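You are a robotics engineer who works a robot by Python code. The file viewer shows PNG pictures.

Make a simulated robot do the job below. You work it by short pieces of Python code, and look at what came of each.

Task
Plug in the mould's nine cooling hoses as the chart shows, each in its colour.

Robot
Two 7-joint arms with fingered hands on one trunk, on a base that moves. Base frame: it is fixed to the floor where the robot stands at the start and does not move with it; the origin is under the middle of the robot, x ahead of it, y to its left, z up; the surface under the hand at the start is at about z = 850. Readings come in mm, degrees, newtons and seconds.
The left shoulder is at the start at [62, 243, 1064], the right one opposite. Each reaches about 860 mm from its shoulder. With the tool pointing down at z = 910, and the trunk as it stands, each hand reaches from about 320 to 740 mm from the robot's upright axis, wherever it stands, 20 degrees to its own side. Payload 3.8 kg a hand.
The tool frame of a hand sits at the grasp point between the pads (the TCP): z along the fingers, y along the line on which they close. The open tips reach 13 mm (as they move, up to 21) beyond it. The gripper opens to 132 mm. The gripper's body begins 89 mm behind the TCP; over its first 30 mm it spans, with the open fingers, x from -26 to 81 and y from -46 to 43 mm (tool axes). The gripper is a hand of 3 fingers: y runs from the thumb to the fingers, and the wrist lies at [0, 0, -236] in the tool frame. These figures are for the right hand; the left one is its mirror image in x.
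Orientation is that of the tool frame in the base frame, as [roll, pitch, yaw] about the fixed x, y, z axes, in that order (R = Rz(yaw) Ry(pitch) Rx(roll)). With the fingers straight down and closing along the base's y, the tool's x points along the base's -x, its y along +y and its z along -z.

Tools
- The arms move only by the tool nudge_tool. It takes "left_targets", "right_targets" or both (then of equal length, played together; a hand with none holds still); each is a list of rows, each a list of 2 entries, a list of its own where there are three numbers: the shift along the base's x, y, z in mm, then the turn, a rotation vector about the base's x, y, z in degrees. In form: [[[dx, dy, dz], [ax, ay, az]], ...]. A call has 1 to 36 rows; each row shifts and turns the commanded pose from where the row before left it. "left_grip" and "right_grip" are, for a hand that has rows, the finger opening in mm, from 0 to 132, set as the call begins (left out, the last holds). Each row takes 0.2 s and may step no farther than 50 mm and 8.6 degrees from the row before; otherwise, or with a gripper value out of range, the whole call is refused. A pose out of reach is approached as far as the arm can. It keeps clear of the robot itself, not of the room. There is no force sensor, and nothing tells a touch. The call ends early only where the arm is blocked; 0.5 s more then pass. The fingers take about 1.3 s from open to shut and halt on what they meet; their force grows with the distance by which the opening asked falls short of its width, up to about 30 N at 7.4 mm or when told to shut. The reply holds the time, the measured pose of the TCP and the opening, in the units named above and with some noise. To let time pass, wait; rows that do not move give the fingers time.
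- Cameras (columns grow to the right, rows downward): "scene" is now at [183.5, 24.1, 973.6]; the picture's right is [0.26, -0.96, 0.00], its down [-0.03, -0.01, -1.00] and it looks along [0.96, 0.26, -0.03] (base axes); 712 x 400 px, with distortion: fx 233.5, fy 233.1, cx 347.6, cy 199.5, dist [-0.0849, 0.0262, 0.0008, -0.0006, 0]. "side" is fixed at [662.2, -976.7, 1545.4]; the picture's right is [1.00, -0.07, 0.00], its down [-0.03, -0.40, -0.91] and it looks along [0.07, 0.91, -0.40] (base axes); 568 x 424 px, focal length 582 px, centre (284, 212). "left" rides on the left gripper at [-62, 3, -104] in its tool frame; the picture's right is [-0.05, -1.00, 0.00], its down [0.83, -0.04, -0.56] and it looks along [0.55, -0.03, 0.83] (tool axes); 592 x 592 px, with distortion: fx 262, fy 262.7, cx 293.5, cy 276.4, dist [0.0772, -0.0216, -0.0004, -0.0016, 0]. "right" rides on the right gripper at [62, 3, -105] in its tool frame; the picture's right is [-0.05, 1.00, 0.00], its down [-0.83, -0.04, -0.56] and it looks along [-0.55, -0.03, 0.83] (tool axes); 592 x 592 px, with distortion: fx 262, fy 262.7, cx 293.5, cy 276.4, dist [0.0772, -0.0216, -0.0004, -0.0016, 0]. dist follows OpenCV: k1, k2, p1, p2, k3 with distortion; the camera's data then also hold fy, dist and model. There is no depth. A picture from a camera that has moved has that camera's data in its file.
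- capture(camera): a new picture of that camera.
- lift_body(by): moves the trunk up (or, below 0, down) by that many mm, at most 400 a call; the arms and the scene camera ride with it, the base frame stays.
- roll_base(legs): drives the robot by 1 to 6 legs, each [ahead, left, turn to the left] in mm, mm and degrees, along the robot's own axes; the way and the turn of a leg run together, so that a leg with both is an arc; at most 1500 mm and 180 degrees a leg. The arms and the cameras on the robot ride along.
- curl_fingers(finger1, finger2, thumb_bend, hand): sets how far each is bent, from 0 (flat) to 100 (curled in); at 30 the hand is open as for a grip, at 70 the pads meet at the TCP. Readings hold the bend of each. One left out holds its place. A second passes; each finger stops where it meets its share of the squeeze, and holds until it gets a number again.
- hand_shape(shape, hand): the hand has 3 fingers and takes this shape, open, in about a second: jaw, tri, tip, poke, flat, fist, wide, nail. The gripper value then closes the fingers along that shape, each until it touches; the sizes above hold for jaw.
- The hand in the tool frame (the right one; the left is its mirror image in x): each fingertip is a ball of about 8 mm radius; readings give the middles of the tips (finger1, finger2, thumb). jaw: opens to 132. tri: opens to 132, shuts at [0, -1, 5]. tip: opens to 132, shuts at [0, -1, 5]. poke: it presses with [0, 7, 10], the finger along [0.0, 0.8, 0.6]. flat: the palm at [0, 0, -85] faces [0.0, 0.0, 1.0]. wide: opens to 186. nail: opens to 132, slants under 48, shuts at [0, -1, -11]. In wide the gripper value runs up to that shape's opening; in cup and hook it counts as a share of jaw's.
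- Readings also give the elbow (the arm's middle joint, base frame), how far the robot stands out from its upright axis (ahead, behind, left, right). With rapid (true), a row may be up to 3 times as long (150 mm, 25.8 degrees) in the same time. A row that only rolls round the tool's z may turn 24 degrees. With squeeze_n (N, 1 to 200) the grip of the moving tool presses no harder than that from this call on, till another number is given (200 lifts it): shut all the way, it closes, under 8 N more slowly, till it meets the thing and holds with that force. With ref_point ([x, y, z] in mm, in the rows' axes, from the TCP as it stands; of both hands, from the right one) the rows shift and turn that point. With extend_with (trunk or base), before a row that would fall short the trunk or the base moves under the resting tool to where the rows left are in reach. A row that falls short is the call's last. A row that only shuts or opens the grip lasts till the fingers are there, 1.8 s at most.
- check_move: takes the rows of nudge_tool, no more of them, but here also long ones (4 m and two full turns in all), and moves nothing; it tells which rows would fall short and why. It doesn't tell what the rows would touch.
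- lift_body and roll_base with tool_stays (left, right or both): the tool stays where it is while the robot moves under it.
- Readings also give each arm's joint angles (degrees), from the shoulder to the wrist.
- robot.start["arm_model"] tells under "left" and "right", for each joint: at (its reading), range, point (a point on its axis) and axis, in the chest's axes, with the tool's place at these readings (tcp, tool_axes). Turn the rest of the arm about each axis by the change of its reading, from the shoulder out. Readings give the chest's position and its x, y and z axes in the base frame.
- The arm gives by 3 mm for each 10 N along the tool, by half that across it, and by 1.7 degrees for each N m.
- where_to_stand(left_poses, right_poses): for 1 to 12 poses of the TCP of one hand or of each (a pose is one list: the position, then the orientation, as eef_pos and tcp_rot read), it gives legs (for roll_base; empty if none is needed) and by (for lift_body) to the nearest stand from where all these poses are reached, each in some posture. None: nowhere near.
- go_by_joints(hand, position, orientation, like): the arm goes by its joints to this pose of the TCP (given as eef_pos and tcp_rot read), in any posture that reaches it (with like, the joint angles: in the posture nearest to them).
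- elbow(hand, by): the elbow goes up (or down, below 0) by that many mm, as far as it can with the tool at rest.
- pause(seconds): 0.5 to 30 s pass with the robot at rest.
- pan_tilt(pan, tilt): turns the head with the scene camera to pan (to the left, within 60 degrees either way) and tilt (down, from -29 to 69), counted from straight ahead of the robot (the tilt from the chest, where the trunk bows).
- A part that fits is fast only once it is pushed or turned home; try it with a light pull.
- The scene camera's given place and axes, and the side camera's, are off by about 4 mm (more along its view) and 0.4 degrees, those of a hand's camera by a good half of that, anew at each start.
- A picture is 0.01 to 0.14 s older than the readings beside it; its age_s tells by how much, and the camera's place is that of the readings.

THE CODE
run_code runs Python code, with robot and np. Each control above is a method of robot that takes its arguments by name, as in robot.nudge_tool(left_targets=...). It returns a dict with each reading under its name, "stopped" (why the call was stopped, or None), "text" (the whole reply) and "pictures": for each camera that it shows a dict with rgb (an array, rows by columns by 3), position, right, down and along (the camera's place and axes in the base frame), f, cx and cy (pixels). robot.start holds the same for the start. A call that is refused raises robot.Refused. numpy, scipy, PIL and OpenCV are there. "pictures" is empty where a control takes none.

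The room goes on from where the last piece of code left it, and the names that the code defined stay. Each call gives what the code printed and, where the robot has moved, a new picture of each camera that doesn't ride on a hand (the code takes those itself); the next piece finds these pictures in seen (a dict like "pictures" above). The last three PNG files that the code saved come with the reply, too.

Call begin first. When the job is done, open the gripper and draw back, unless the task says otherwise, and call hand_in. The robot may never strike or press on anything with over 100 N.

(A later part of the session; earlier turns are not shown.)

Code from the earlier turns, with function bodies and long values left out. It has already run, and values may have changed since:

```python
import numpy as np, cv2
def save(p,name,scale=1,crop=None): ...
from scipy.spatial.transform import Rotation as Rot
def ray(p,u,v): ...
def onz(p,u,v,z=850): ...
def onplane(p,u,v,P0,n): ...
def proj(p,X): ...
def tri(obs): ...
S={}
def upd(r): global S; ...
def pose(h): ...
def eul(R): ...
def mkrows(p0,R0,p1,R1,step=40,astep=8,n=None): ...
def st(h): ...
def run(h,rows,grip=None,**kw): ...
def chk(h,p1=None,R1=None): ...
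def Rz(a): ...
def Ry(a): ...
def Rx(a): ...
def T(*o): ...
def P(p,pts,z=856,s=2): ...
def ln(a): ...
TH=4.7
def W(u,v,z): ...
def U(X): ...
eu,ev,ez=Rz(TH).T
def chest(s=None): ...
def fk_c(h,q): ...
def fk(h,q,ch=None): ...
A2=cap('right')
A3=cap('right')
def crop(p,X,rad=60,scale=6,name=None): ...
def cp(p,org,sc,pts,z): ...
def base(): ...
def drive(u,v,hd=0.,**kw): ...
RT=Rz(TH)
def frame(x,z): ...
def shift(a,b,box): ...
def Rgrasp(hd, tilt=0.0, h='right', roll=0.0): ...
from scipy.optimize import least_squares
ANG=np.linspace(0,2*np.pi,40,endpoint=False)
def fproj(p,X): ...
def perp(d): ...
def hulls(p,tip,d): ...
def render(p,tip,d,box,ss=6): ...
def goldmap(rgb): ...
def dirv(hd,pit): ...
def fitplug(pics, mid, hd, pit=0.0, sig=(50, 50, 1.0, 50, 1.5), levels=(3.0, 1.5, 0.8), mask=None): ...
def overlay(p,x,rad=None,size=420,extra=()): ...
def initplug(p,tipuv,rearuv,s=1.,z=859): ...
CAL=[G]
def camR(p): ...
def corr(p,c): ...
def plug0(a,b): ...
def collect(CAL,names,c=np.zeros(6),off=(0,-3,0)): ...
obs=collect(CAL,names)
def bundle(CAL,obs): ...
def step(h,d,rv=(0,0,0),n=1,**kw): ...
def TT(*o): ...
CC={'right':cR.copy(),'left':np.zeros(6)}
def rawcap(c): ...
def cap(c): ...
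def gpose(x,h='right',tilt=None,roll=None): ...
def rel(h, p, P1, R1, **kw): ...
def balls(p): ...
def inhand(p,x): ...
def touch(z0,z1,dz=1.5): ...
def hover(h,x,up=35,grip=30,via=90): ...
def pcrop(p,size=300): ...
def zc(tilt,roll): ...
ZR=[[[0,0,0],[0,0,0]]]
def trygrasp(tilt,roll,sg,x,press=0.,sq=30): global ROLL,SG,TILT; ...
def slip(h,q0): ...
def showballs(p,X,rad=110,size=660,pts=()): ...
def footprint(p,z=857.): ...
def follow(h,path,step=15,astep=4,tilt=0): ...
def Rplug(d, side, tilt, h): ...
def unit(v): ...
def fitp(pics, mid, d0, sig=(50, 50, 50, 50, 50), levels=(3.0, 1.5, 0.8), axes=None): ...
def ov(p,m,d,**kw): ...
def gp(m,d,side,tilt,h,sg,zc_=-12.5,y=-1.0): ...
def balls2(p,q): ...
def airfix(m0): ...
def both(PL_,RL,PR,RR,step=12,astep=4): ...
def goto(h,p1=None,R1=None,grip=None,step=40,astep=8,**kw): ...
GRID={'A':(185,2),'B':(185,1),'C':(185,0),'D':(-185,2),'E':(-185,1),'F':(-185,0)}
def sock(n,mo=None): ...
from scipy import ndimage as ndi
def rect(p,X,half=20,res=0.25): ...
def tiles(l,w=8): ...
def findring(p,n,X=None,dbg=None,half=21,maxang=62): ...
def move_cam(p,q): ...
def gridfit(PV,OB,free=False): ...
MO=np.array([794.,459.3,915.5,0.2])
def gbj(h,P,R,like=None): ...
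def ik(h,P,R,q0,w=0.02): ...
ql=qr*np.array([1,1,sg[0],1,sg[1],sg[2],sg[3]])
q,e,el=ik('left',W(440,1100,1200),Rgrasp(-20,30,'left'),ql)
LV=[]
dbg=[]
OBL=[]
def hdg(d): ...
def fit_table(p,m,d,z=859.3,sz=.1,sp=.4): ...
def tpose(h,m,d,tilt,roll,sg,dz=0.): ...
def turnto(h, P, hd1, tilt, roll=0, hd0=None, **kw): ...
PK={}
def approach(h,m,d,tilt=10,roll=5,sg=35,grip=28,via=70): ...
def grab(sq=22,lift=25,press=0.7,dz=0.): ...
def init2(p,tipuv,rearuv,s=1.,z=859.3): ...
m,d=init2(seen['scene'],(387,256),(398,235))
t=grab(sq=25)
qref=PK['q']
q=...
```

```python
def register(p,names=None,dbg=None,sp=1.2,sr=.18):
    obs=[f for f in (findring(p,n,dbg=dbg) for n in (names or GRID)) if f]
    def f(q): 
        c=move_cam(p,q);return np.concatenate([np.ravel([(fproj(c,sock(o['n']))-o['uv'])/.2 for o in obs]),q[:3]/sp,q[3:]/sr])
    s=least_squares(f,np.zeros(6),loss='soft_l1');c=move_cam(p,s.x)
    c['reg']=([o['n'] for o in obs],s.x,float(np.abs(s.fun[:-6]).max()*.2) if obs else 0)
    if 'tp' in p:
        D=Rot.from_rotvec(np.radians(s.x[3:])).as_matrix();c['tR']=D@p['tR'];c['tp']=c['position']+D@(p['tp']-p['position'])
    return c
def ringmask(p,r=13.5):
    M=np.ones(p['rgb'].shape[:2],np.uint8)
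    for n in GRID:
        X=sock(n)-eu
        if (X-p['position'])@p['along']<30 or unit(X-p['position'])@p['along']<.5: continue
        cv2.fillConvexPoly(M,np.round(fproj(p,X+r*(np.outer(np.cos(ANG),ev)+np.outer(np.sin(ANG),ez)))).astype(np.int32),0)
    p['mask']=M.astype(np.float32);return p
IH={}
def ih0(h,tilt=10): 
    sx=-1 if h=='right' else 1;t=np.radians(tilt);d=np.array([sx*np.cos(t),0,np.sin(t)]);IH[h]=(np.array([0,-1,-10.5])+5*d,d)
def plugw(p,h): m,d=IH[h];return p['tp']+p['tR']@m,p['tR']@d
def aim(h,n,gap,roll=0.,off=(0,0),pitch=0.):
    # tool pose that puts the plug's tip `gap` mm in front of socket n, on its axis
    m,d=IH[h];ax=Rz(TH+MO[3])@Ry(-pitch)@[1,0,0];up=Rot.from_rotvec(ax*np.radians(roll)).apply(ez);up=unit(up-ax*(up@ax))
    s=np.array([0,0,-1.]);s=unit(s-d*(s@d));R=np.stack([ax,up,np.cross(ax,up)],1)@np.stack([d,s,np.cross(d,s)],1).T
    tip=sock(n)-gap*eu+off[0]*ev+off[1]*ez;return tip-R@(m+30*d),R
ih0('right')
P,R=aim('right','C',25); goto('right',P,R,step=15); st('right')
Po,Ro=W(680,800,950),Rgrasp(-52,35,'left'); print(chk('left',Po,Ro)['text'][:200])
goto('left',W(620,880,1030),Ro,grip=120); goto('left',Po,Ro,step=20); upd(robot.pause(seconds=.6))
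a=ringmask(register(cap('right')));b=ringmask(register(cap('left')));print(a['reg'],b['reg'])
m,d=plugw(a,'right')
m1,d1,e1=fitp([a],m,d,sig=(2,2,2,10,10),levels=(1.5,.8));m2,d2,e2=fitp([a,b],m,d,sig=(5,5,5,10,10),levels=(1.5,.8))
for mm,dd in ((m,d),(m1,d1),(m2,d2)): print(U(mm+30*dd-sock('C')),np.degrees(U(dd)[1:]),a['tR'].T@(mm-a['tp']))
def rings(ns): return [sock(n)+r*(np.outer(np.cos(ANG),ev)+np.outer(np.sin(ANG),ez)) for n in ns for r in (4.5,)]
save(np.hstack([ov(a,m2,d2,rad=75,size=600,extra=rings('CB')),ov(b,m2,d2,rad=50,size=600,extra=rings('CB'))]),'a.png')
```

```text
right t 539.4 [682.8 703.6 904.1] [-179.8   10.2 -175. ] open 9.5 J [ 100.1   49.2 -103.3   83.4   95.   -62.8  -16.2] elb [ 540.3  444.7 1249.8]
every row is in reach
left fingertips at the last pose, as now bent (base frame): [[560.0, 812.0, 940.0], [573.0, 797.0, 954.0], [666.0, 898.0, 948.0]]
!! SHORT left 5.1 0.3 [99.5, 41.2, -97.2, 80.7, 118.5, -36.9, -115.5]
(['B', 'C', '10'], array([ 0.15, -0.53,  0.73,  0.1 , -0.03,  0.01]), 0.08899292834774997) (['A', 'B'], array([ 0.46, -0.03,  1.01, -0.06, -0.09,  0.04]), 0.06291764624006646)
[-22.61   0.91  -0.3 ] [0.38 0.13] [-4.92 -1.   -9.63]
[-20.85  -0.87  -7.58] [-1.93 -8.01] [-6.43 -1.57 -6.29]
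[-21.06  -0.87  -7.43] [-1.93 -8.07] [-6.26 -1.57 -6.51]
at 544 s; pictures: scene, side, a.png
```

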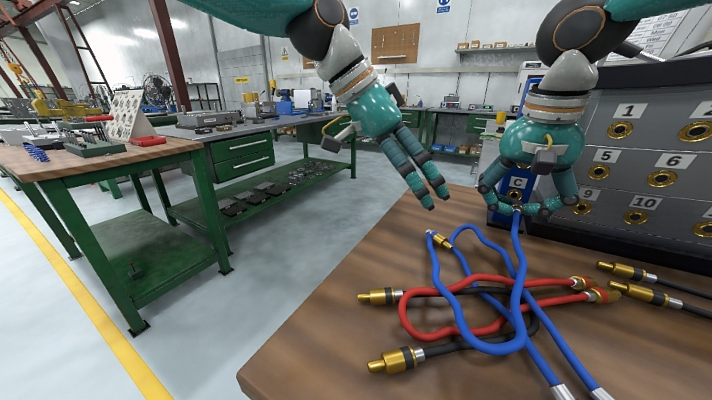

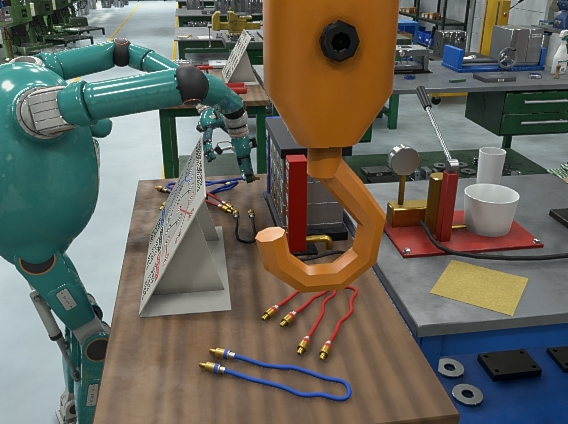

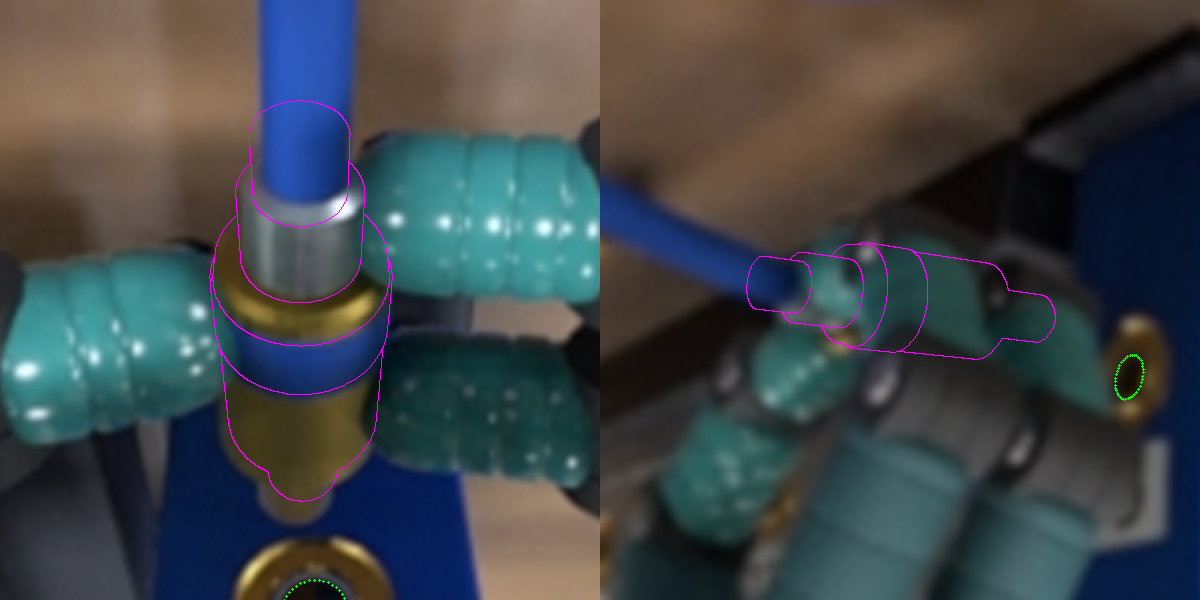

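```python
DIM=dict(s_tip=0.7,r_tip=3.9,r_n=4.5,s_sh=15.5,r_b=9.0,s_r0=33.,s_r1=41.,r_r=9.3,s_e=43.5,r_e=8.7,r_f=6.,s_f=54.)
def solids(D): return [(0,D['s_sh'],D['r_n']),(D['s_sh'],D['s_r0'],D['r_b']),(D['s_r0'],D['s_r1'],D['r_r']),(D['s_r1'],D['s_e'],D['r_e']),(D['s_e'],D['s_f'],D['r_f']),(D['s_f'],D['s_f']+25,4.5)]
def edgepts(p,tip,d,D):
    # returns 3D points, tangents, tags; angle 0 faces the camera
    c=p['position']-tip;a=c-d*(c@d);dist=np.linalg.norm(a);a/=dist;b=np.cross(d,a);P=[];Tn=[];tag=[]
    def sil(s0,s1,r,k,t):
        al=np.arccos(r/dist)
        for sg in(1,-1):
            for s in np.linspace(s0,s1,k): P.append(tip-d*s+r*(a*np.cos(al)+sg*b*np.sin(al)));Tn.append(d);tag.append(t)
    def arc(s,r,k,t,mx=75):
        for an in np.radians(np.linspace(-mx,mx,k)): P.append(tip-d*s+r*(a*np.cos(an)+b*np.sin(an)));Tn.append(-a*np.sin(an)+b*np.cos(an));tag.append(t)
    sil(2,12,D['r_n'],5,'n');sil(17.5,31,D['r_b'],7,'b');sil(34.5,39.5,D['r_r'],4,'r');sil(46,52,D['r_f'],3,'f')
    arc(D['s_r0'],D['r_r'],13,'r0');arc(D['s_r1'],D['r_r'],13,'r1')
    if c@d<0:   # seen from behind: the near side of the front edges is the outline
        arc(D['s_tip'],D['r_tip'],9,'t',65);arc(D['s_sh'],D['r_b'],14,'sh')
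    else:
        k0=len(P);a=-a;arc(D['s_tip'],D['r_tip'],9,'t',65);a=-a
    return np.array(P),np.array(Tn),np.array(tag)
def visible(p,P,tip,d,D):
    w=p['position']-P;w/=np.linalg.norm(w,axis=1)[:,None];Q=P[:,None,:]+w[:,None,:]*np.arange(1.,40,.7)[None,:,None]-tip
    s=-(Q@d);r=np.sqrt(np.clip((Q**2).sum(2)-s*s,0,None));hit=np.zeros(len(P),bool)
    for s0,s1,rr in solids(D): hit|=((s>s0)&(s<s1)&(r<rr-.35)).any(1)
    return ~hit
def edgeobs(p,tip,d,D,rng):
    if 'grad' not in p:
        f=cv2.GaussianBlur(np.sqrt(p['rgb'].astype(np.float32)+4),(0,0),.6);l=f.mean(2,keepdims=True);p['grad']=np.concatenate([(f-l)*2.0,l*.8],2)
        p['teal']=cv2.dilate(cv2.morphologyEx(goldmap(p['rgb'])[1].astype(np.uint8),cv2.MORPH_OPEN,np.ones((5,5),np.uint8)),cv2.getStructuringElement(cv2.MORPH_ELLIPSE,(7,7)))
    P,Tn,tag=edgepts(p,tip,d,D);uv=fproj(p,P);t=fproj(p,P+.1*Tn)-uv;n=np.stack([-t[:,1],t[:,0]],1);n/=np.linalg.norm(n,axis=1)[:,None]
    ts=np.arange(-rng-.5,rng+.51,.25);Q=uv[:,None,:]+n[:,None,:]*ts[None,:,None];tt=np.stack([n[:,1],-n[:,0]],1)
    F=sum(np.stack([ndi.map_coordinates(p['grad'][...,k],[(Q+o*tt[:,None,:])[...,1],(Q+o*tt[:,None,:])[...,0]],order=1,mode='nearest') for k in range(4)],-1) for o in(-.7,0,.7))/3
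    g=np.linalg.norm(F[:,4:]-F[:,:-4],axis=2);tg=ts[2:-2];k=(g*np.exp(-.5*(tg/(rng*.9))**2)).argmax(1);gm=g[np.arange(len(g)),k]
    wgt=np.clip(g-.75*gm[:,None],0,None)*(np.abs(tg[None,:]-tg[k][:,None])<1.6);off=(wgt*tg).sum(1)/(wgt.sum(1)+1e-9)
    ij=np.round(uv).astype(int);ij[:,0]=ij[:,0].clip(0,p['rgb'].shape[1]-1);ij[:,1]=ij[:,1].clip(0,p['rgb'].shape[0]-1)
    ok=visible(p,P,tip,d,D)&(gm>.55)&(k>0)&(k<len(tg)-1)&(p['teal'][ij[:,1],ij[:,0]]==0)
    if 'mask' in p: ok&=(p['mask'][ij[:,1],ij[:,0]]>0)|np.isin(tag,['r0','r1','r','f'])
    return uv+n*off[:,None],n,ok,tag
def fite(pics,mid,d0,sig=(5,5,5,10,10),axes=None,rngs=(5,3,2,1.5),D=None,x0=None):
    D=D or DIM;d0=unit(d0);a,b=perp(d0);A=np.eye(3) if axes is None else axes;x=np.zeros(5) if x0 is None else x0;sig=np.array(sig,float)
    def td(x): d=unit(d0+np.radians(x[3])*a+np.radians(x[4])*b);return mid+A@x[:3]+30*d,d
    for rng in rngs:
        ob=[edgeobs(p,*td(x),D,rng) for p in pics]
        def f(x): return np.concatenate([((fproj(p,edgepts(p,*td(x),D)[0])[:len(ok)]-E)*n).sum(1)[ok]/(.15+.15*rng) for p,(E,n,ok,tag) in zip(pics,ob)]+[np.repeat(x/sig/3,9)])
        s=least_squares(f,x,loss='cauchy');x=s.x
    tip,d=td(x);r=s.fun[:-45]*(.15+.15*rng);tg=np.concatenate([o[3][o[2]] for o in ob])
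    return tip-30*d,d,dict(n=len(r),rms=round(float(np.sqrt(np.mean(np.clip(r,-1.5,1.5)**2))),2),tags={t:int(((tg==t)&(np.abs(r)<.8)).sum()) for t in('t','n','sh','b','r0','r1')},ob=ob,sd=np.sqrt(np.diag(np.linalg.inv(s.jac.T@s.jac))))
def ove(p,m,d,info=None,k=0,rad=None,size=420,extra=()):
    tip=m+30*d;P,Tn,tag=edgepts(p,tip,d,DIM);uv=fproj(p,P);c=(uv.min(0)+uv.max(0))/2;rad=rad or np.ptp(uv,axis=0).max()*.5+16;s=size/(2*rad);o=c-rad
    im=cv2.warpAffine(p['rgb'],np.array([[s,0,-o[0]*s],[0,s,-o[1]*s]]),(size,size),flags=cv2.INTER_CUBIC)
    im=(255*(im/255.)**.75).astype(np.uint8)
    for q in (uv[visible(p,P,tip,d,DIM)]-o)*s: cv2.circle(im,tuple(np.round(q).astype(int)),1,(255,0,255),-1)
    for X in extra:
        for q in (fproj(p,np.atleast_2d(X))-o)*s: cv2.circle(im,tuple(np.round(q).astype(int)),1,(0,255,0),-1)
    return im
# tune the dimensions on pictures of plugs lying on the table
TV=[(corr(A2,CC['right']),np.array([600.2,-118.3,859.3]),dirv(156.5,0)),(corr(A3,CC['right']),np.array([599.2,-120.1,859.3]),dirv(156.5,0)),(PK['p'],PK['m'],PK['d'])]
for k,n in((1,'b2a'),(1,'b2b'),(2,'b1b'),(4,'b1a'),(4,'b1b'),(8,'b2b')):
    o=[o for o in obs if o[0]==k and o[1]==n][0];TV.append((dict(CAL[k]),o[4][:3],dirv(o[4][3],0)))
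for it in range(2):
    FT=[]
    for p,m,d in TV:
        m,d,e=fitp([p],m,d,sig=(9,9,.1,9,.3),levels=(1.5,));m,d,inf=fite([p],m,d,sig=(5,5,1,5,.3));FT.append((p,m,d,inf))
    keys=['s_tip','r_tip','r_n','s_sh','s_r0','s_r1','r_r','r_f']
    def f(x):
        D=dict(DIM);D.update(zip(keys,x[:8]));r=[]
        for i,(p,m,d,inf) in enumerate(FT):
            q=x[8+4*i:12+4*i];dd=Rz(q[3])@d;E,n,ok,tag=inf['ob'][0];r.append(((fproj(p,edgepts(p,m+q[:3]+30*dd,dd,D)[0])-E)*n).sum(1)[ok]/.3);r.append([q[2]/1.])
        return np.concatenate(r+[[(x[4]+x[5]-74)/.05,(x[1]-3.9)/.3]])
    s=least_squares(f,np.concatenate([[DIM[k] for k in keys],np.zeros(4*len(FT))]),loss='cauchy');DIM.update(zip(keys,np.round(s.x[:8],2).tolist()));print(DIM,s.x[10::4])
for p,m,d,inf in FT:
    m2,d2,i2=fite([p],m,d,sig=(5,5,5,10,10),rngs=(2,1.5));print(inf['rms'],'free fit: z',m2[2].round(1),'pitch',np.degrees(d2[2]).round(1),i2['sd'],i2['tags'])
save(tiles([ove(p,m,d,size=260) for p,m,d,inf in FT],5),'a.png')
```

```text
{'s_tip': 0.59, 'r_tip': 3.99, 'r_n': 4.33, 's_sh': 15.5, 'r_b': 9.0, 's_r0': 32.8, 's_r1': 41.2, 'r_r': 9.52, 's_e': 43.5, 'r_e': 8.7, 'r_f': 5.87, 's_f': 54.0} [-1.78 -1.03 -0.37 -1.31 -1.26 -1.14 -1.01 -0.83 -1.25]
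{'s_tip': 0.57, 'r_tip': 3.99, 'r_n': 4.33, 's_sh': 15.49, 'r_b': 9.0, 's_r0': 32.79, 's_r1': 41.21, 'r_r': 9.53, 's_e': 43.5, 'r_e': 8.7, 'r_f': 5.88, 's_f': 54.0} [-0.69 -0.28 -0.21 -0.33 -0.32 -0.58 -0.28 -0.22 -0.49]
0.39 free fit: z 851.8 pitch 1.4 [0.53 0.19 0.87 0.21 1.38] {'t': 0, 'n': 10, 'sh': 0, 'b': 14, 'r0': 11, 'r1': 13}
Traceback (most recent call last):
  File "code74", line 71, in <module>
    m2,d2,i2=fite([p],m,d,sig=(5,5,5,10,10),rngs=(2,1.5));print(inf['rms'],'free fit: z',m2[2].round(1),'pitch',np.degrees(d2[2]).round(1),i2['sd'],i2['tags'])
             ~~~~^^^^^^^^^^^^^^^^^^^^^^^^^^^^^^^^^^^^^^^^
  File "code74", line 44, in fite
    s=least_squares(f,x,loss='cauchy');x=s.x
  File "code74", line 43, in f
    def f(x): return np.concatenate([((fproj(p,edgepts(p,*td(x),D)[0])[:len(ok)]-E)*n).sum(1)[ok]/(.15+.15*rng) for p,(E,n,ok,tag) in zip(pics,ob)]+[np.repeat(x/sig/3,9)])
                                       ~~~~~~~~~~~~~~~~~~~~~~~~~~~~~~~~~~~~~~~~~^~
ValueError: operands could not be broadcast together with shapes (73,2) (87,2)
at 544 s; pictures: none, as the robot has not moved
```

```python
def edgepts(p,tip,d,D):
    c=p['position']-tip;a=c-d*(c@d);dist=np.linalg.norm(a);a/=dist;b=np.cross(d,a);al_=[];s_=[];r_=[];ty=[];tag=[]
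    def sil(s0,s1,r,k,t):
        al=np.arccos(r/dist)
        for sg in(1,-1): al_.extend([sg*al]*k);s_.extend(np.linspace(s0,s1,k));r_.extend([r]*k);ty.extend([1]*k);tag.extend([t]*k)
    def arc(s,r,k,t,mx=75,o=0): al_.extend(np.radians(np.linspace(-mx,mx,k)+o));s_.extend([s]*k);r_.extend([r]*k);ty.extend([0]*k);tag.extend([t]*k)
    sil(2,12,D['r_n'],5,'n');sil(17.5,31,D['r_b'],7,'b');sil(34.5,39.5,D['r_r'],4,'r');sil(46,52,D['r_f'],3,'f')
    arc(D['s_r0'],D['r_r'],13,'r0');arc(D['s_r1'],D['r_r'],13,'r1');arc(D['s_tip'],D['r_tip'],9,'t',65,0 if c@d<8 else 180);arc(D['s_sh'],D['r_b']-.2,14,'sh')
    al_,s_,r_,ty=[np.array(v,float)[:,None] for v in(al_,s_,r_,ty)]
    return tip-d*s_+r_*(a*np.cos(al_)+b*np.sin(al_)),d*ty+(1-ty)*(-a*np.sin(al_)+b*np.cos(al_)),np.array(tag)
TV=[(p if i<3 else dict(corr(p,CC['right'])),m,d) for i,(p,m,d) in enumerate(TV)]
for it in range(2):
    FT=[]
    for p,m,d in TV:
        m=np.array([m[0],m[1],859.3]);m,d,e=fitp([p],m,d,sig=(9,9,.03,9,.1),levels=(1.5,));m[2]=859.3;d=unit([d[0],d[1],0]);m,d,inf=fite([p],m,d,sig=(5,5,.05,5,.1));FT.append((p,m,d,inf))
    keys=['s_tip','r_tip','r_n','s_sh','s_r0','s_r1','r_r','r_f','r_b']
    def f(x):
        D=dict(DIM);D.update(zip(keys,x[:9]));r=[]
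        for i,(p,m,d,inf) in enumerate(FT):
            q=x[9+4*i:13+4*i];dd=Rz(q[3])@d;E,n,ok,tag=inf['ob'][0];r.append(((fproj(p,edgepts(p,m+q[:3]+30*dd,dd,D)[0])-E)*n).sum(1)[ok]/.3);r.append([q[2]/.1])
        return np.concatenate(r+[[(x[4]+x[5]-74)/.05,(x[1]-3.9)/.3]])
    s=least_squares(f,np.concatenate([[DIM[k] for k in keys],np.zeros(4*len(FT))]),loss='cauchy');DIM.update(zip(keys,np.round(s.x[:9],2).tolist()));print(DIM)
for p,m,d,inf in FT:
    m2,d2,i2=fite([p],m,d,sig=(5,5,5,10,10),rngs=(2,1.5));print(inf['rms'],'free fit: z',m2[2].round(1),'pitch',np.degrees(d2[2]).round(1),i2['sd'],i2['tags'])
m,d=plugw(a,'right');m1,d1,i1=fite([a],m,d,sig=(3,3,3,10,10));print(U(m1+30*d1-sock('C')),np.degrees(U(d1)[1:]),a['tR'].T@(m1-a['tp']),i1['rms'],i1['tags'],i1['sd'])
save(tiles([ove(p,m,d,size=260) for p,m,d,inf in FT]+[ove(a,m1,d1,size=260)],5),'a.png')
```

```text
{'s_tip': 1.36, 'r_tip': 3.37, 'r_n': 4.14, 's_sh': 16.04, 'r_b': 8.66, 's_r0': 32.94, 's_r1': 41.06, 'r_r': 9.23, 's_e': 43.5, 'r_e': 8.7, 'r_f': 5.69, 's_f': 54.0}
{'s_tip': 1.92, 'r_tip': 3.26, 'r_n': 4.12, 's_sh': 16.33, 'r_b': 8.58, 's_r0': 32.97, 's_r1': 41.03, 'r_r': 9.16, 's_e': 43.5, 'r_e': 8.7, 'r_f': 5.64, 's_f': 54.0}
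0.46 free fit: z 859.1 pitch -2.1 [0.5  0.18 0.81 0.22 0.96] {'t': 0, 'n': 8, 'sh': 11, 'b': 14, 'r0': 9, 'r1': 13}
0.5 free fit: z 858.3 pitch 1.8 [0.16 0.15 0.38 0.56 1.16] {'t': 9, 'n': 8, 'sh': 9, 'b': 14, 'r0': 11, 'r1': 13}
0.5 free fit: z 858.7 pitch 0.0 [0.63 0.12 0.72 0.23 0.4 ] {'t': 5, 'n': 8, 'sh': 13, 'b': 12, 'r0': 13, 'r1': 10}
0.52 free fit: z 858.7 pitch 0.6 [0.11 0.06 0.5  0.15 1.27] {'t': 7, 'n': 8, 'sh': 9, 'b': 14, 'r0': 11, 'r1': 13}
0.51 free fit: z 857.0 pitch 3.0 [0.14 0.15 0.54 0.41 1.41] {'t': 9, 'n': 8, 'sh': 14, 'b': 14, 'r0': 12, 'r1': 13}
0.47 free fit: z 859.8 pitch -0.5 [0.21 0.5  0.93 0.17 0.49] {'t': 7, 'n': 9, 'sh': 12, 'b': 13, 'r0': 13, 'r1': 10}
0.54 free fit: z 859.2 pitch -1.3 [0.25 0.17 0.48 0.39 0.62] {'t': 9, 'n': 8, 'sh': 12, 'b': 14, 'r0': 13, 'r1': 13}
0.55 free fit: z 858.7 pitch -1.0 [0.16 0.14 0.55 0.3  0.71] {'t': 9, 'n': 8, 'sh': 11, 'b': 14, 'r0': 13, 'r1': 13}
0.42 free fit: z 860.3 pitch -0.6 [0.29 0.3  0.93 0.21 0.65] {'t': 7, 'n': 10, 'sh': 12, 'b': 13, 'r0': 13, 'r1': 10}
[-26.05  -1.76   2.27] [-3.62 -2.13] [ -2.27  -1.56 -13.92] 0.39 {'t': 1, 'n': 3, 'sh': 11, 'b': 3, 'r0': 6, 'r1': 7} [0.82 0.07 0.65 0.27 0.55]
at 544 s; pictures: a.png
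```

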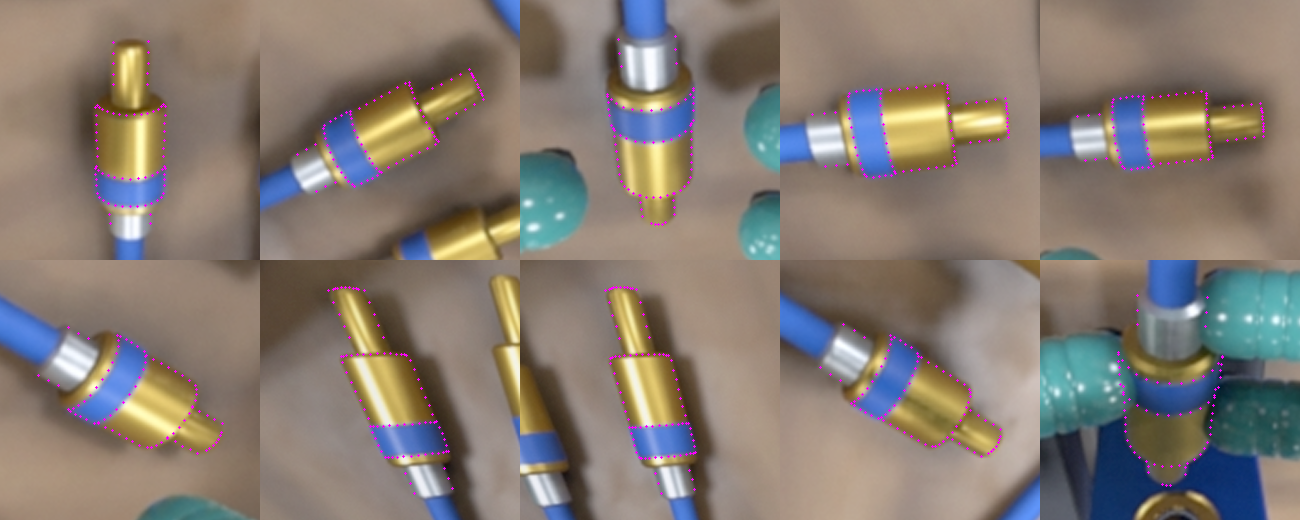

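```python
def lookpose(h,cam,z,camside):
    # tool pose with its camera at cam (table axes), tool z along z, camera on the side camside
    R=frame(np.array(camside,float)*(1 if h=='right' else -1),z);off=np.array([62,3,-105.])*([1,1,1] if h=='right' else [-1,1,1])
    return W(*cam)-R@off,R
Po,Ro=lookpose('left',(755,860,965),(0.87,-0.5,-0.15),(0.5,0.87,0.1));print(U(Po),ik('left',Po,Ro,S['left_joint angles']))
goto('left',W(680,830,1000),None,step=25)
c=chk('left',Po+[0,0,20],Ro)['text'];print(c[:300])
if 'every row' in c:
    goto('left',Po+[-40,20,30],Ro,step=25);goto('left',Po,Ro,step=15);upd(robot.pause(seconds=.6));st('left')
    b=cap('left');save(b,'a.png',1.3)
```

```text
[813.75 754.73 946.41] (array([  66.8 ,   21.84,  -64.59,   60.92,   48.67,    1.6 , -170.  ]), np.float64(0.05778663237245148), array([ 262.37, 1016.02, 1045.8 ]))
every row is in reach
left fingertips at the last pose, as now bent (base frame): [[752.0, 836.0, 900.0], [742.0, 815.0, 898.0], [760.0, 805.0, 1034.0]]
left t 550.6 [748.8 818.9 946.4] [ -98.5    5.5 -116. ] open 120.2 J [  65.6   21.   -61.9   60.8  -20.1    1.  -103.6] elb [ 261.3 1010.3 1039.7]
at 551 s; pictures: scene, side, a.png
```

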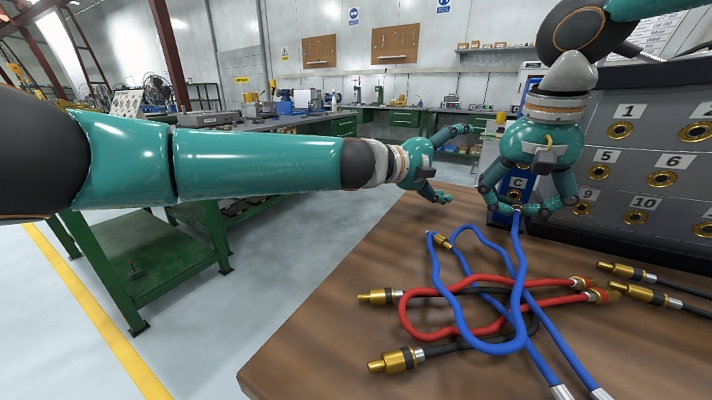

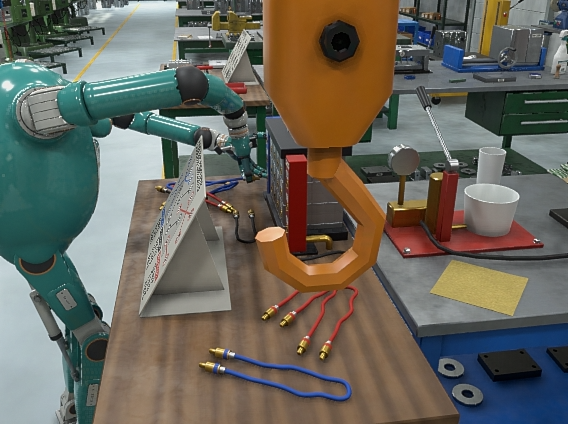

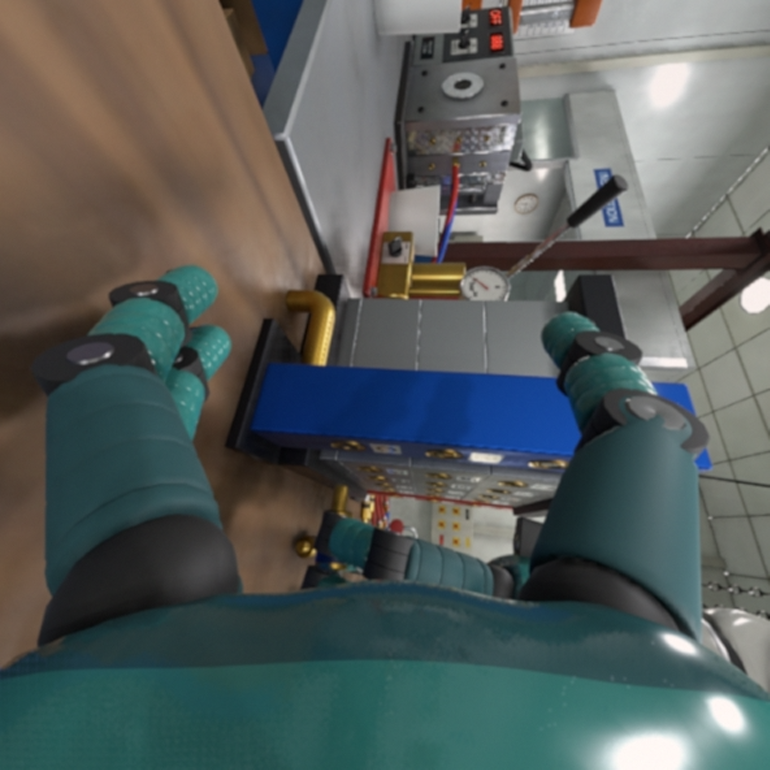

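```python
def upright(p,X,half=45,size=600,pts=(),cols=((0,255,0),(255,0,255),(255,255,0),(0,255,255))):
    # virtual camera at the same place, looking at X with z up; half = half width in mm at X
    w=X-p['position'];D=np.linalg.norm(w);w/=D;r=unit(np.cross(w,ez));dn=np.cross(w,r);t=(np.arange(size)-size/2)/(size/2)*half;A,B=np.meshgrid(t,t)
    uv=fproj(p,(X+A[...,None]*r+B[...,None]*dn).reshape(-1,3)).reshape(size,size,2).astype(np.float32)
    im=cv2.remap(p['rgb'],uv[...,0],uv[...,1],cv2.INTER_CUBIC);im=(255*(im/255.)**.75).astype(np.uint8)
    for k,Y in enumerate(pts):
        Y=np.atleast_2d(Y)-p['position'];q=np.stack([Y@r,Y@dn],1)/(Y@w)[:,None]*D/half*size/2+size/2
        for e in q: cv2.circle(im,tuple(np.round(e).astype(int)),1,cols[k%4],-1)
    return im
def ringpts(n,r=11.8,du=-1): return sock(n)+du*eu+r*(np.outer(np.cos(ANG),ev)+np.outer(np.sin(ANG),ez))
def outline(p,m,d): 
    P,_,tag=edgepts(p,m+30*d,d,DIM);return P[visible(p,P,m+30*d,d,DIM)]
Po,Ro=lookpose('left',(768,850,955),(0.77,-0.64,-0.12),(0.64,0.77,0.1));goto('left',Po,Ro,step=15);upd(robot.pause(seconds=.6))
b=cap('left');a=ringmask(register(cap('right')));print(a['reg'])
m,d=plugw(a,'right');m1,d1,i1=fite([a],m,d,sig=(3,3,3,10,10))
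save(np.hstack([upright(b,sock('C')-22*eu,pts=[ringpts('C'),outline(b,m,d),outline(b,m1,d1)]),upright(b,sock('C')-22*eu)]),'a.png')
```

```text
(['B', 'C', '10'], array([ 0.15, -0.62,  0.77,  0.09, -0.03,  0.02]), 0.08913234630267652)
at 552 s; pictures: scene, side, a.png
```

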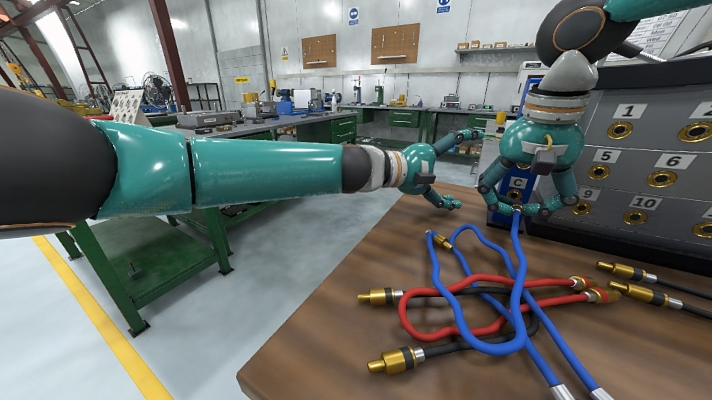

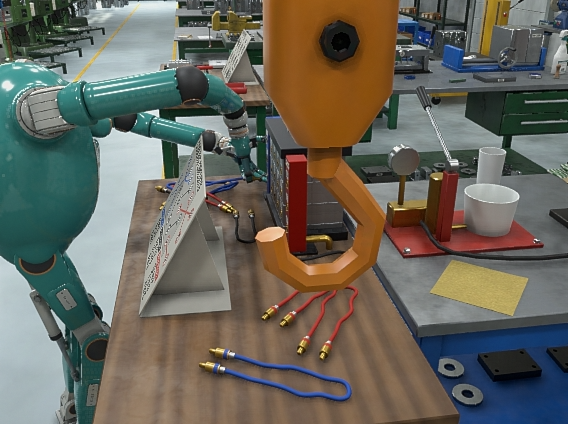

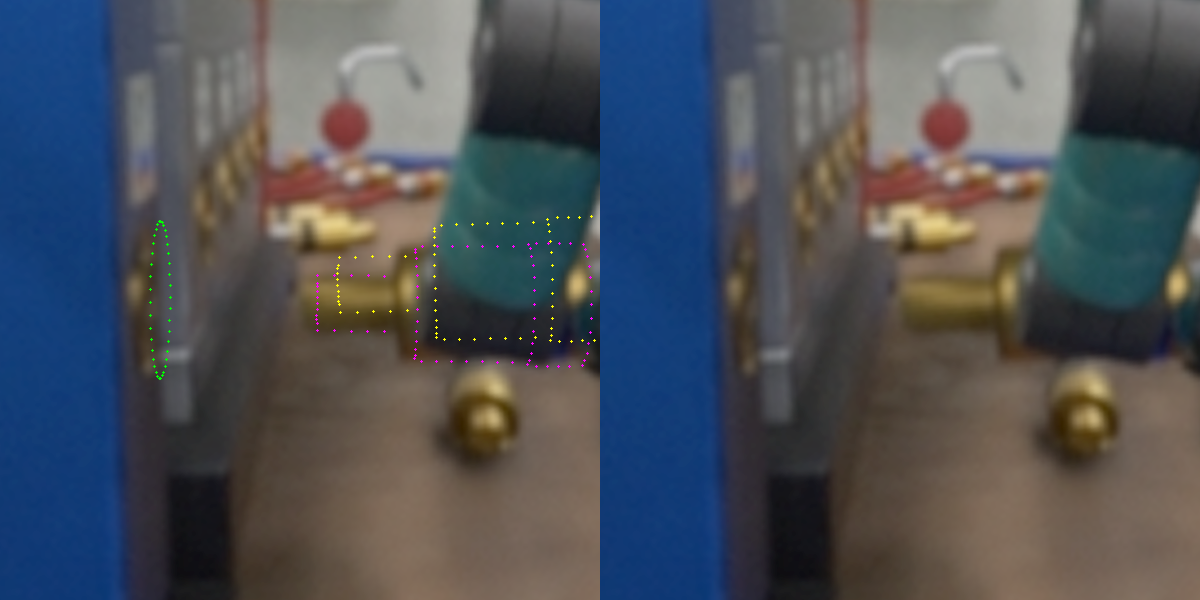

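```python
def refit(a,h,sdepth=.25,spitch=3.,rngs=(6,4,2.5,1.5)):
    m,d=plugw(a,h);w=unit(m-a['position']);r=unit(a['right']-w*(a['right']@w));A=np.stack([r,np.cross(w,r),w],1)
    m1,d1,i1=fite([a],m,d,sig=(3,3,sdepth,8,spitch),axes=A,rngs=rngs)
    return m1,d1,i1
def setih(a,h,m,d): IH[h]=(a['tR'].T@(m-a['tp']),a['tR'].T@d)
def err(a,h,n):
    m,d=plugw(a,h);e=U(m+30*d-sock(n));an=np.degrees(U(d)[1:]);an[0]-=MO[3];return e,an
def edgeobs(p,tip,d,D,rng,_old=edgeobs):
    if 'grad' not in p:
        f=cv2.GaussianBlur(np.sqrt(p['rgb'].astype(np.float32)+4),(0,0),.6);l=f.mean(2,keepdims=True);p['grad']=np.concatenate([(f-l)*2.0,l*.8],2)
        g=cv2.GaussianBlur(p['rgb'].astype(np.float32),(0,0),1.);R,G_,B=g[...,0],g[...,1],g[...,2]
        teal=((G_-R)/(G_+R+10)>0.14)&(B<G_*1.15)
        p['teal']=cv2.dilate(cv2.morphologyEx(teal.astype(np.uint8),cv2.MORPH_OPEN,np.ones((5,5),np.uint8)),cv2.getStructuringElement(cv2.MORPH_ELLIPSE,(7,7)))
    return _old(p,tip,d,D,rng)
a.pop('grad')
m1,d1,i1=refit(a,'right');setih(a,'right',m1,d1);print(IH['right'],err(a,'right','C'),i1['rms'],i1['tags'])
t=[ove(a,m1,d1,size=400)]
for gap in (10,4):
    rel('right',a,*aim('right','C',gap),step=6,astep=2);upd(robot.pause(seconds=.5))
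    a=ringmask(register(cap('right')));m1,d1,i1=refit(a,'right');print(gap,a['reg'],err(a,'right','C'),'refit',U(m1+30*d1-sock('C')),np.degrees(U(d1)[1:]),i1['tags'])
b=cap('left');m,d=plugw(a,'right')
t+=[ove(a,m,d,size=400,extra=[ringpts('C',4.5,0)]),upright(b,sock('C')-15*eu,30,400)]
save(np.hstack(t),'a.png')
```

```text
(array([ -5.52,  -1.8 , -10.15]), array([-0.98, -0.07,  0.18])) (array([-22.15,  -1.85,   0.31]), array([-3.54, -0.01])) 0.52 {'t': 0, 'n': 3, 'sh': 12, 'b': 3, 'r0': 9, 'r1': 9}
10 (['B', 'C'], array([ 0.46, -0.73, -0.87,  0.07,  0.02, -0.03]), 0.045426814959171224) (array([-11.47,  -0.55,   0.27]), array([ 0.04, -0.07])) refit [-11.58  -1.09  -0.32] [-0.51 -1.14] {'t': 0, 'n': 1, 'sh': 5, 'b': 2, 'r0': 7, 'r1': 9}
4 (['B', 'C'], array([ 0.53,  0.51, -0.45,  0.1 ,  0.  ,  0.02]), 0.052553551623816475) (array([-3.86,  0.65, -0.01]), array([ 0.11, -0.11])) refit [-3.87  0.29 -0.19] [-0.05 -0.6 ] {'t': 0, 'n': 0, 'sh': 2, 'b': 3, 'r0': 8, 'r1': 9}
at 555 s; pictures: scene, side, a.png
```

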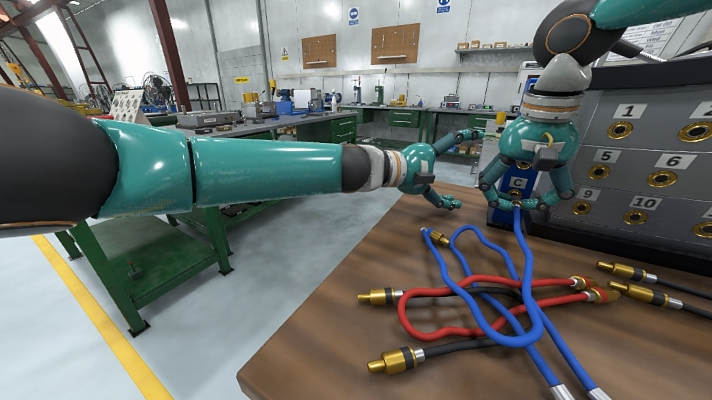

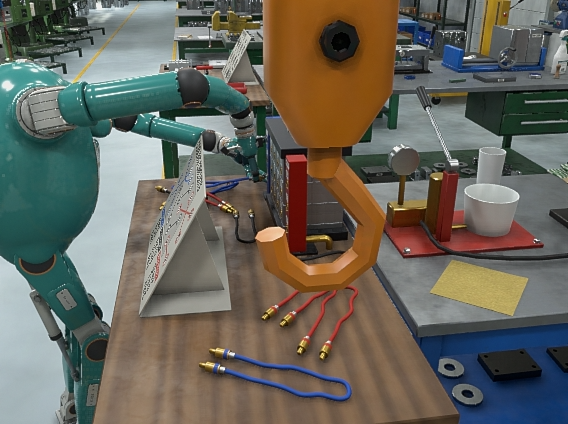

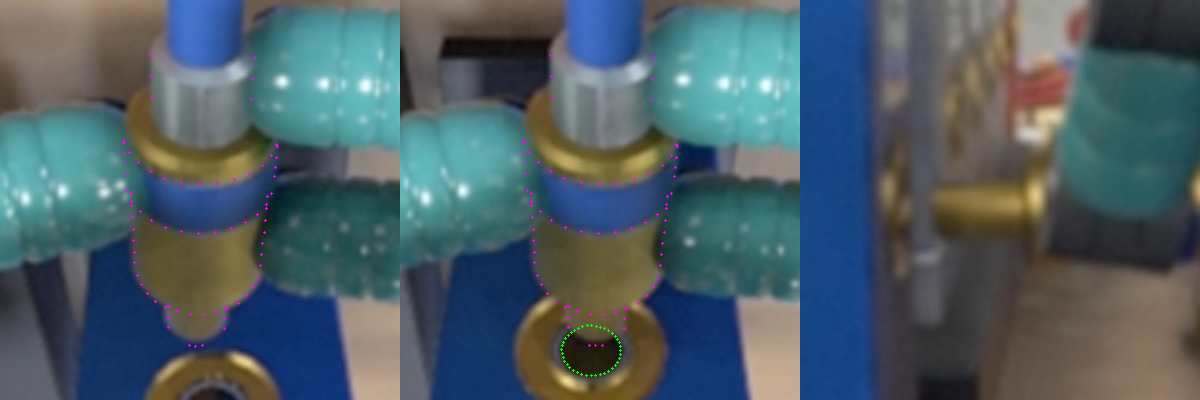

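```python
AX=Rz(TH+MO[3])@np.array([1.,0,0])
e,an=err(a,'right','C');step('right',-e[1]*ev*.8)
t=[];t2=[];cum=e[0]
for dd in (5,4,4,3,2):
    step('right',AX*dd,n=2);cum+=dd;upd(robot.pause(seconds=.5))
    a=ringmask(register(cap('right'),['A','B','9','10','5']));b=cap('left');m1,d1,i1=refit(a,'right',rngs=(4,2.5,1.5))
    print(round(cum,1),a['reg'][0],err(a,'right','C'),'refit',U(m1+30*d1-sock('C')),np.degrees(U(d1)[1:]),'rd',U(a['rp']))
    t.append(pcrop(a,260));t2.append(upright(b,sock('C')-15*eu,30,260))
    if cum-err(a,'right','C')[0][0]>4: break
save(np.vstack([np.hstack(t),np.hstack(t2)]),'a.png')
```

```text
1.1 ['B'] (array([ 1.49, -0.97, -0.57]), array([ 0.07, -0.15])) refit [ 1.42 -1.56 -0.99] [-0.53 -1.  ] rd [758.77 644.6  903.6 ]
5.1 ['B'] (array([ 2.14, -0.87, -0.68]), array([-0.03, -0.28])) refit [ 1.96 -1.73 -1.26] [-0.95 -1.24] rd [762.01 644.93 904.5 ]
9.1 ['B'] (array([ 2.48, -0.47, -0.87]), array([-0.03, -0.41])) refit [ 2.2  -1.64 -1.58] [-1.44 -1.42] rd [762.34 645.31 904.3 ]
at 560 s; pictures: scene, side, a.png
```

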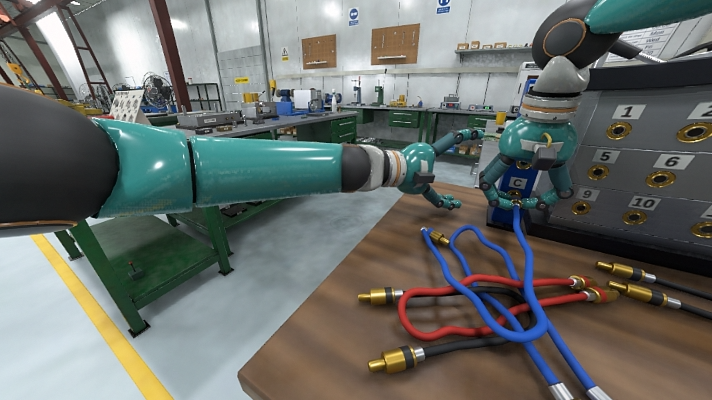

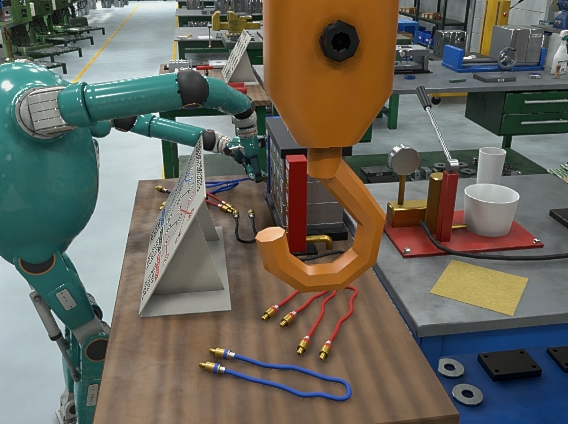

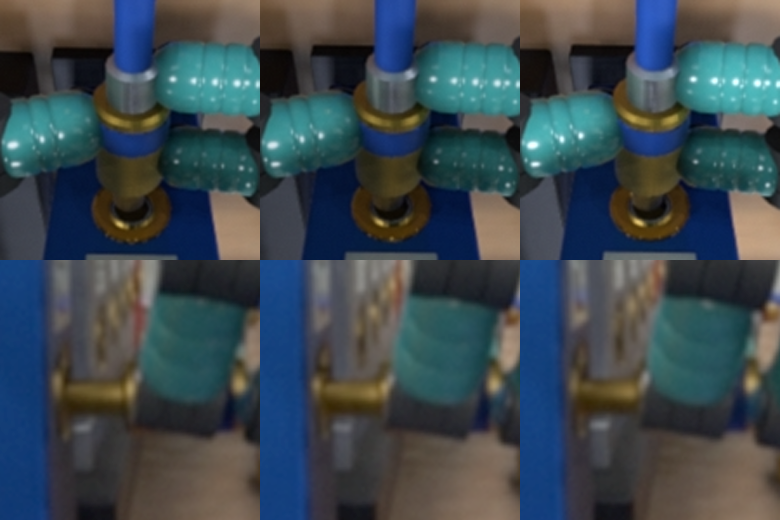

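```python
step('right',-AX*11,n=3);upd(robot.pause(seconds=.5))
a=ringmask(register(cap('right')));m1,d1,i1=refit(a,'right',spitch=.5,rngs=(4,2.5,1.5));print(a['reg'],err(a,'right','C'),'refit',U(m1+30*d1-sock('C')),np.degrees(U(d1)[1:]))
setih(a,'right',m1,d1)
for it in range(5):
    e,an=err(a,'right','C')
    if np.hypot(e[1],e[2])<.35 and it>0: break
    cmd=np.array([-1.5-e[0],-e[1],-e[2]]);step('right',RT@cmd);upd(robot.pause(seconds=.5))
    a=ringmask(register(cap('right')));print(cmd,a['reg'][0],err(a,'right','C'))
b=cap('left');m,d=plugw(a,'right')
save(np.hstack([ove(a,m,d,size=500,extra=[ringpts('C',4.5,0)]),upright(b,sock('C')-10*eu,25,500)]),'a.png')
```

```text
(['B', 'C'], array([ 0.37, -0.37,  0.38,  0.14, -0.02, -0.02]), 0.069790258827652) (array([-1.14, -0.41, -1.14]), array([-0.01, -0.15])) refit [-1.18 -0.79 -1.28] [-0.27 -0.45]
[-0.32  0.79  1.28] ['B'] (array([-1.71, -0.01,  0.53]), array([-0.43, -0.59]))
[ 0.21  0.01 -0.53] ['B', 'C'] (array([-0.96,  0.51, -0.68]), array([-0.38, -0.5 ]))
[-0.54 -0.51  0.68] ['B', 'C'] (array([-1.59,  0.06,  0.19]), array([-0.4, -0.5]))
at 564 s; pictures: scene, side, a.png
```

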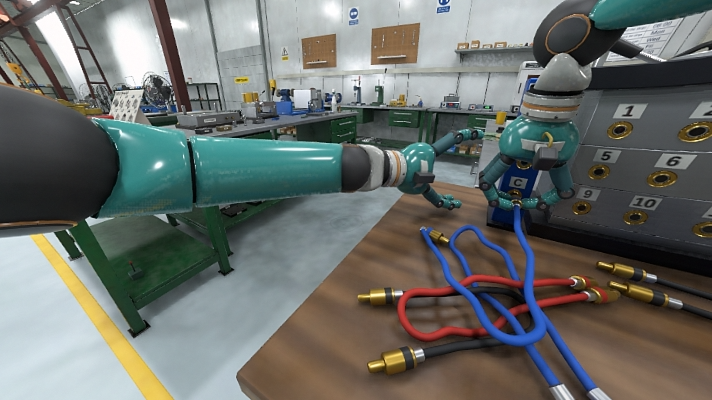

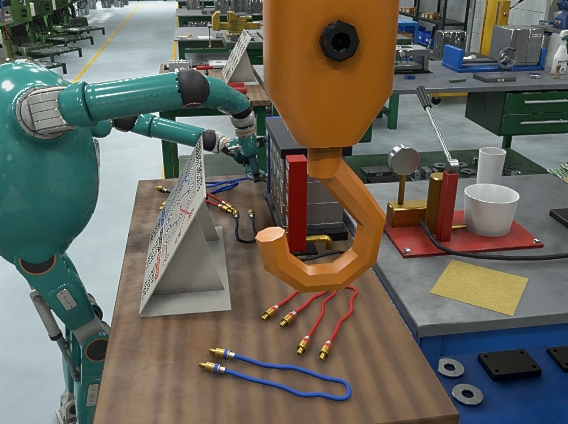

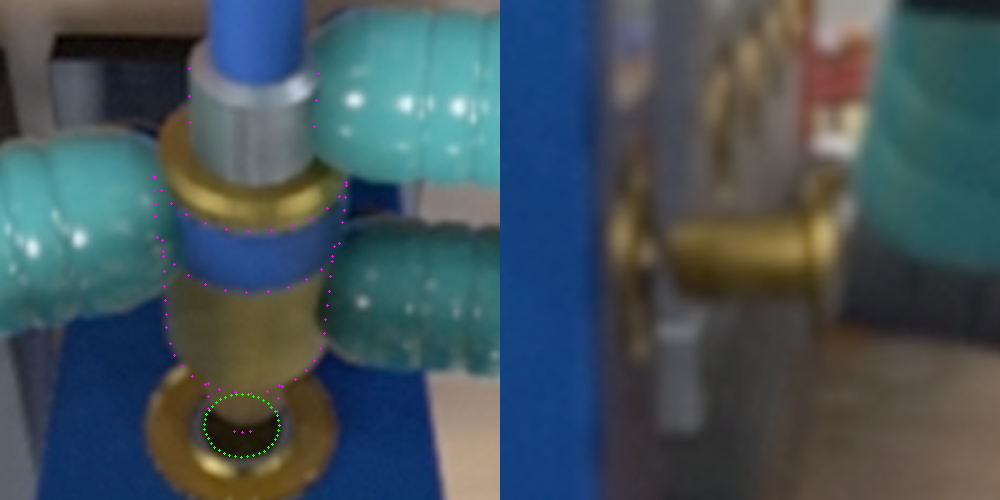

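```python
step('right',RT@np.array([1.5,0,0.8]));upd(robot.pause(seconds=.5))
t=[];t2=[]
a=ringmask(register(cap('right')));b=cap('left');cum=err(a,'right','C')[0][0];print(a['reg'][0],err(a,'right','C'))
t.append(pcrop(a,260));t2.append(upright(b,sock('C')-10*eu,25,260))
for dd in (3,3,4,4):
    step('right',AX*dd,n=2);cum+=dd;upd(robot.pause(seconds=.5))
    a=ringmask(register(cap('right'),['A','B','9','10','5']));b=cap('left')
    print(round(cum,1),a['reg'][0],err(a,'right','C'),'rd',U(a['rp']))
    t.append(pcrop(a,260));t2.append(upright(b,sock('C')-10*eu,25,260))
    if cum-err(a,'right','C')[0][0]>2.8: break
save(np.vstack([np.hstack(t),np.hstack(t2)]),'a.png')
```

```text
['B'] (array([-2.05, -0.45,  1.23]), array([-0.42, -0.56]))
1.0 ['B'] (array([ 1.95, -1.49,  0.45]), array([-0.32, -0.63])) rd [760.78 644.63 904.6 ]
4.0 ['B'] (array([ 5.09, -0.44,  1.54]), array([-0.42, -0.46])) rd [764.91 644.79 904.6 ]
8.0 ['B'] (array([ 6.29, -0.41,  1.73]), array([-0.36, -0.59])) rd [766.18 645.69 906.9 ]
12.0 ['B'] (array([ 9.27, -0.38,  1.87]), array([-0.4 , -0.62])) rd [769.87 645.39 906.1 ]
at 570 s; pictures: scene, side, a.png
```

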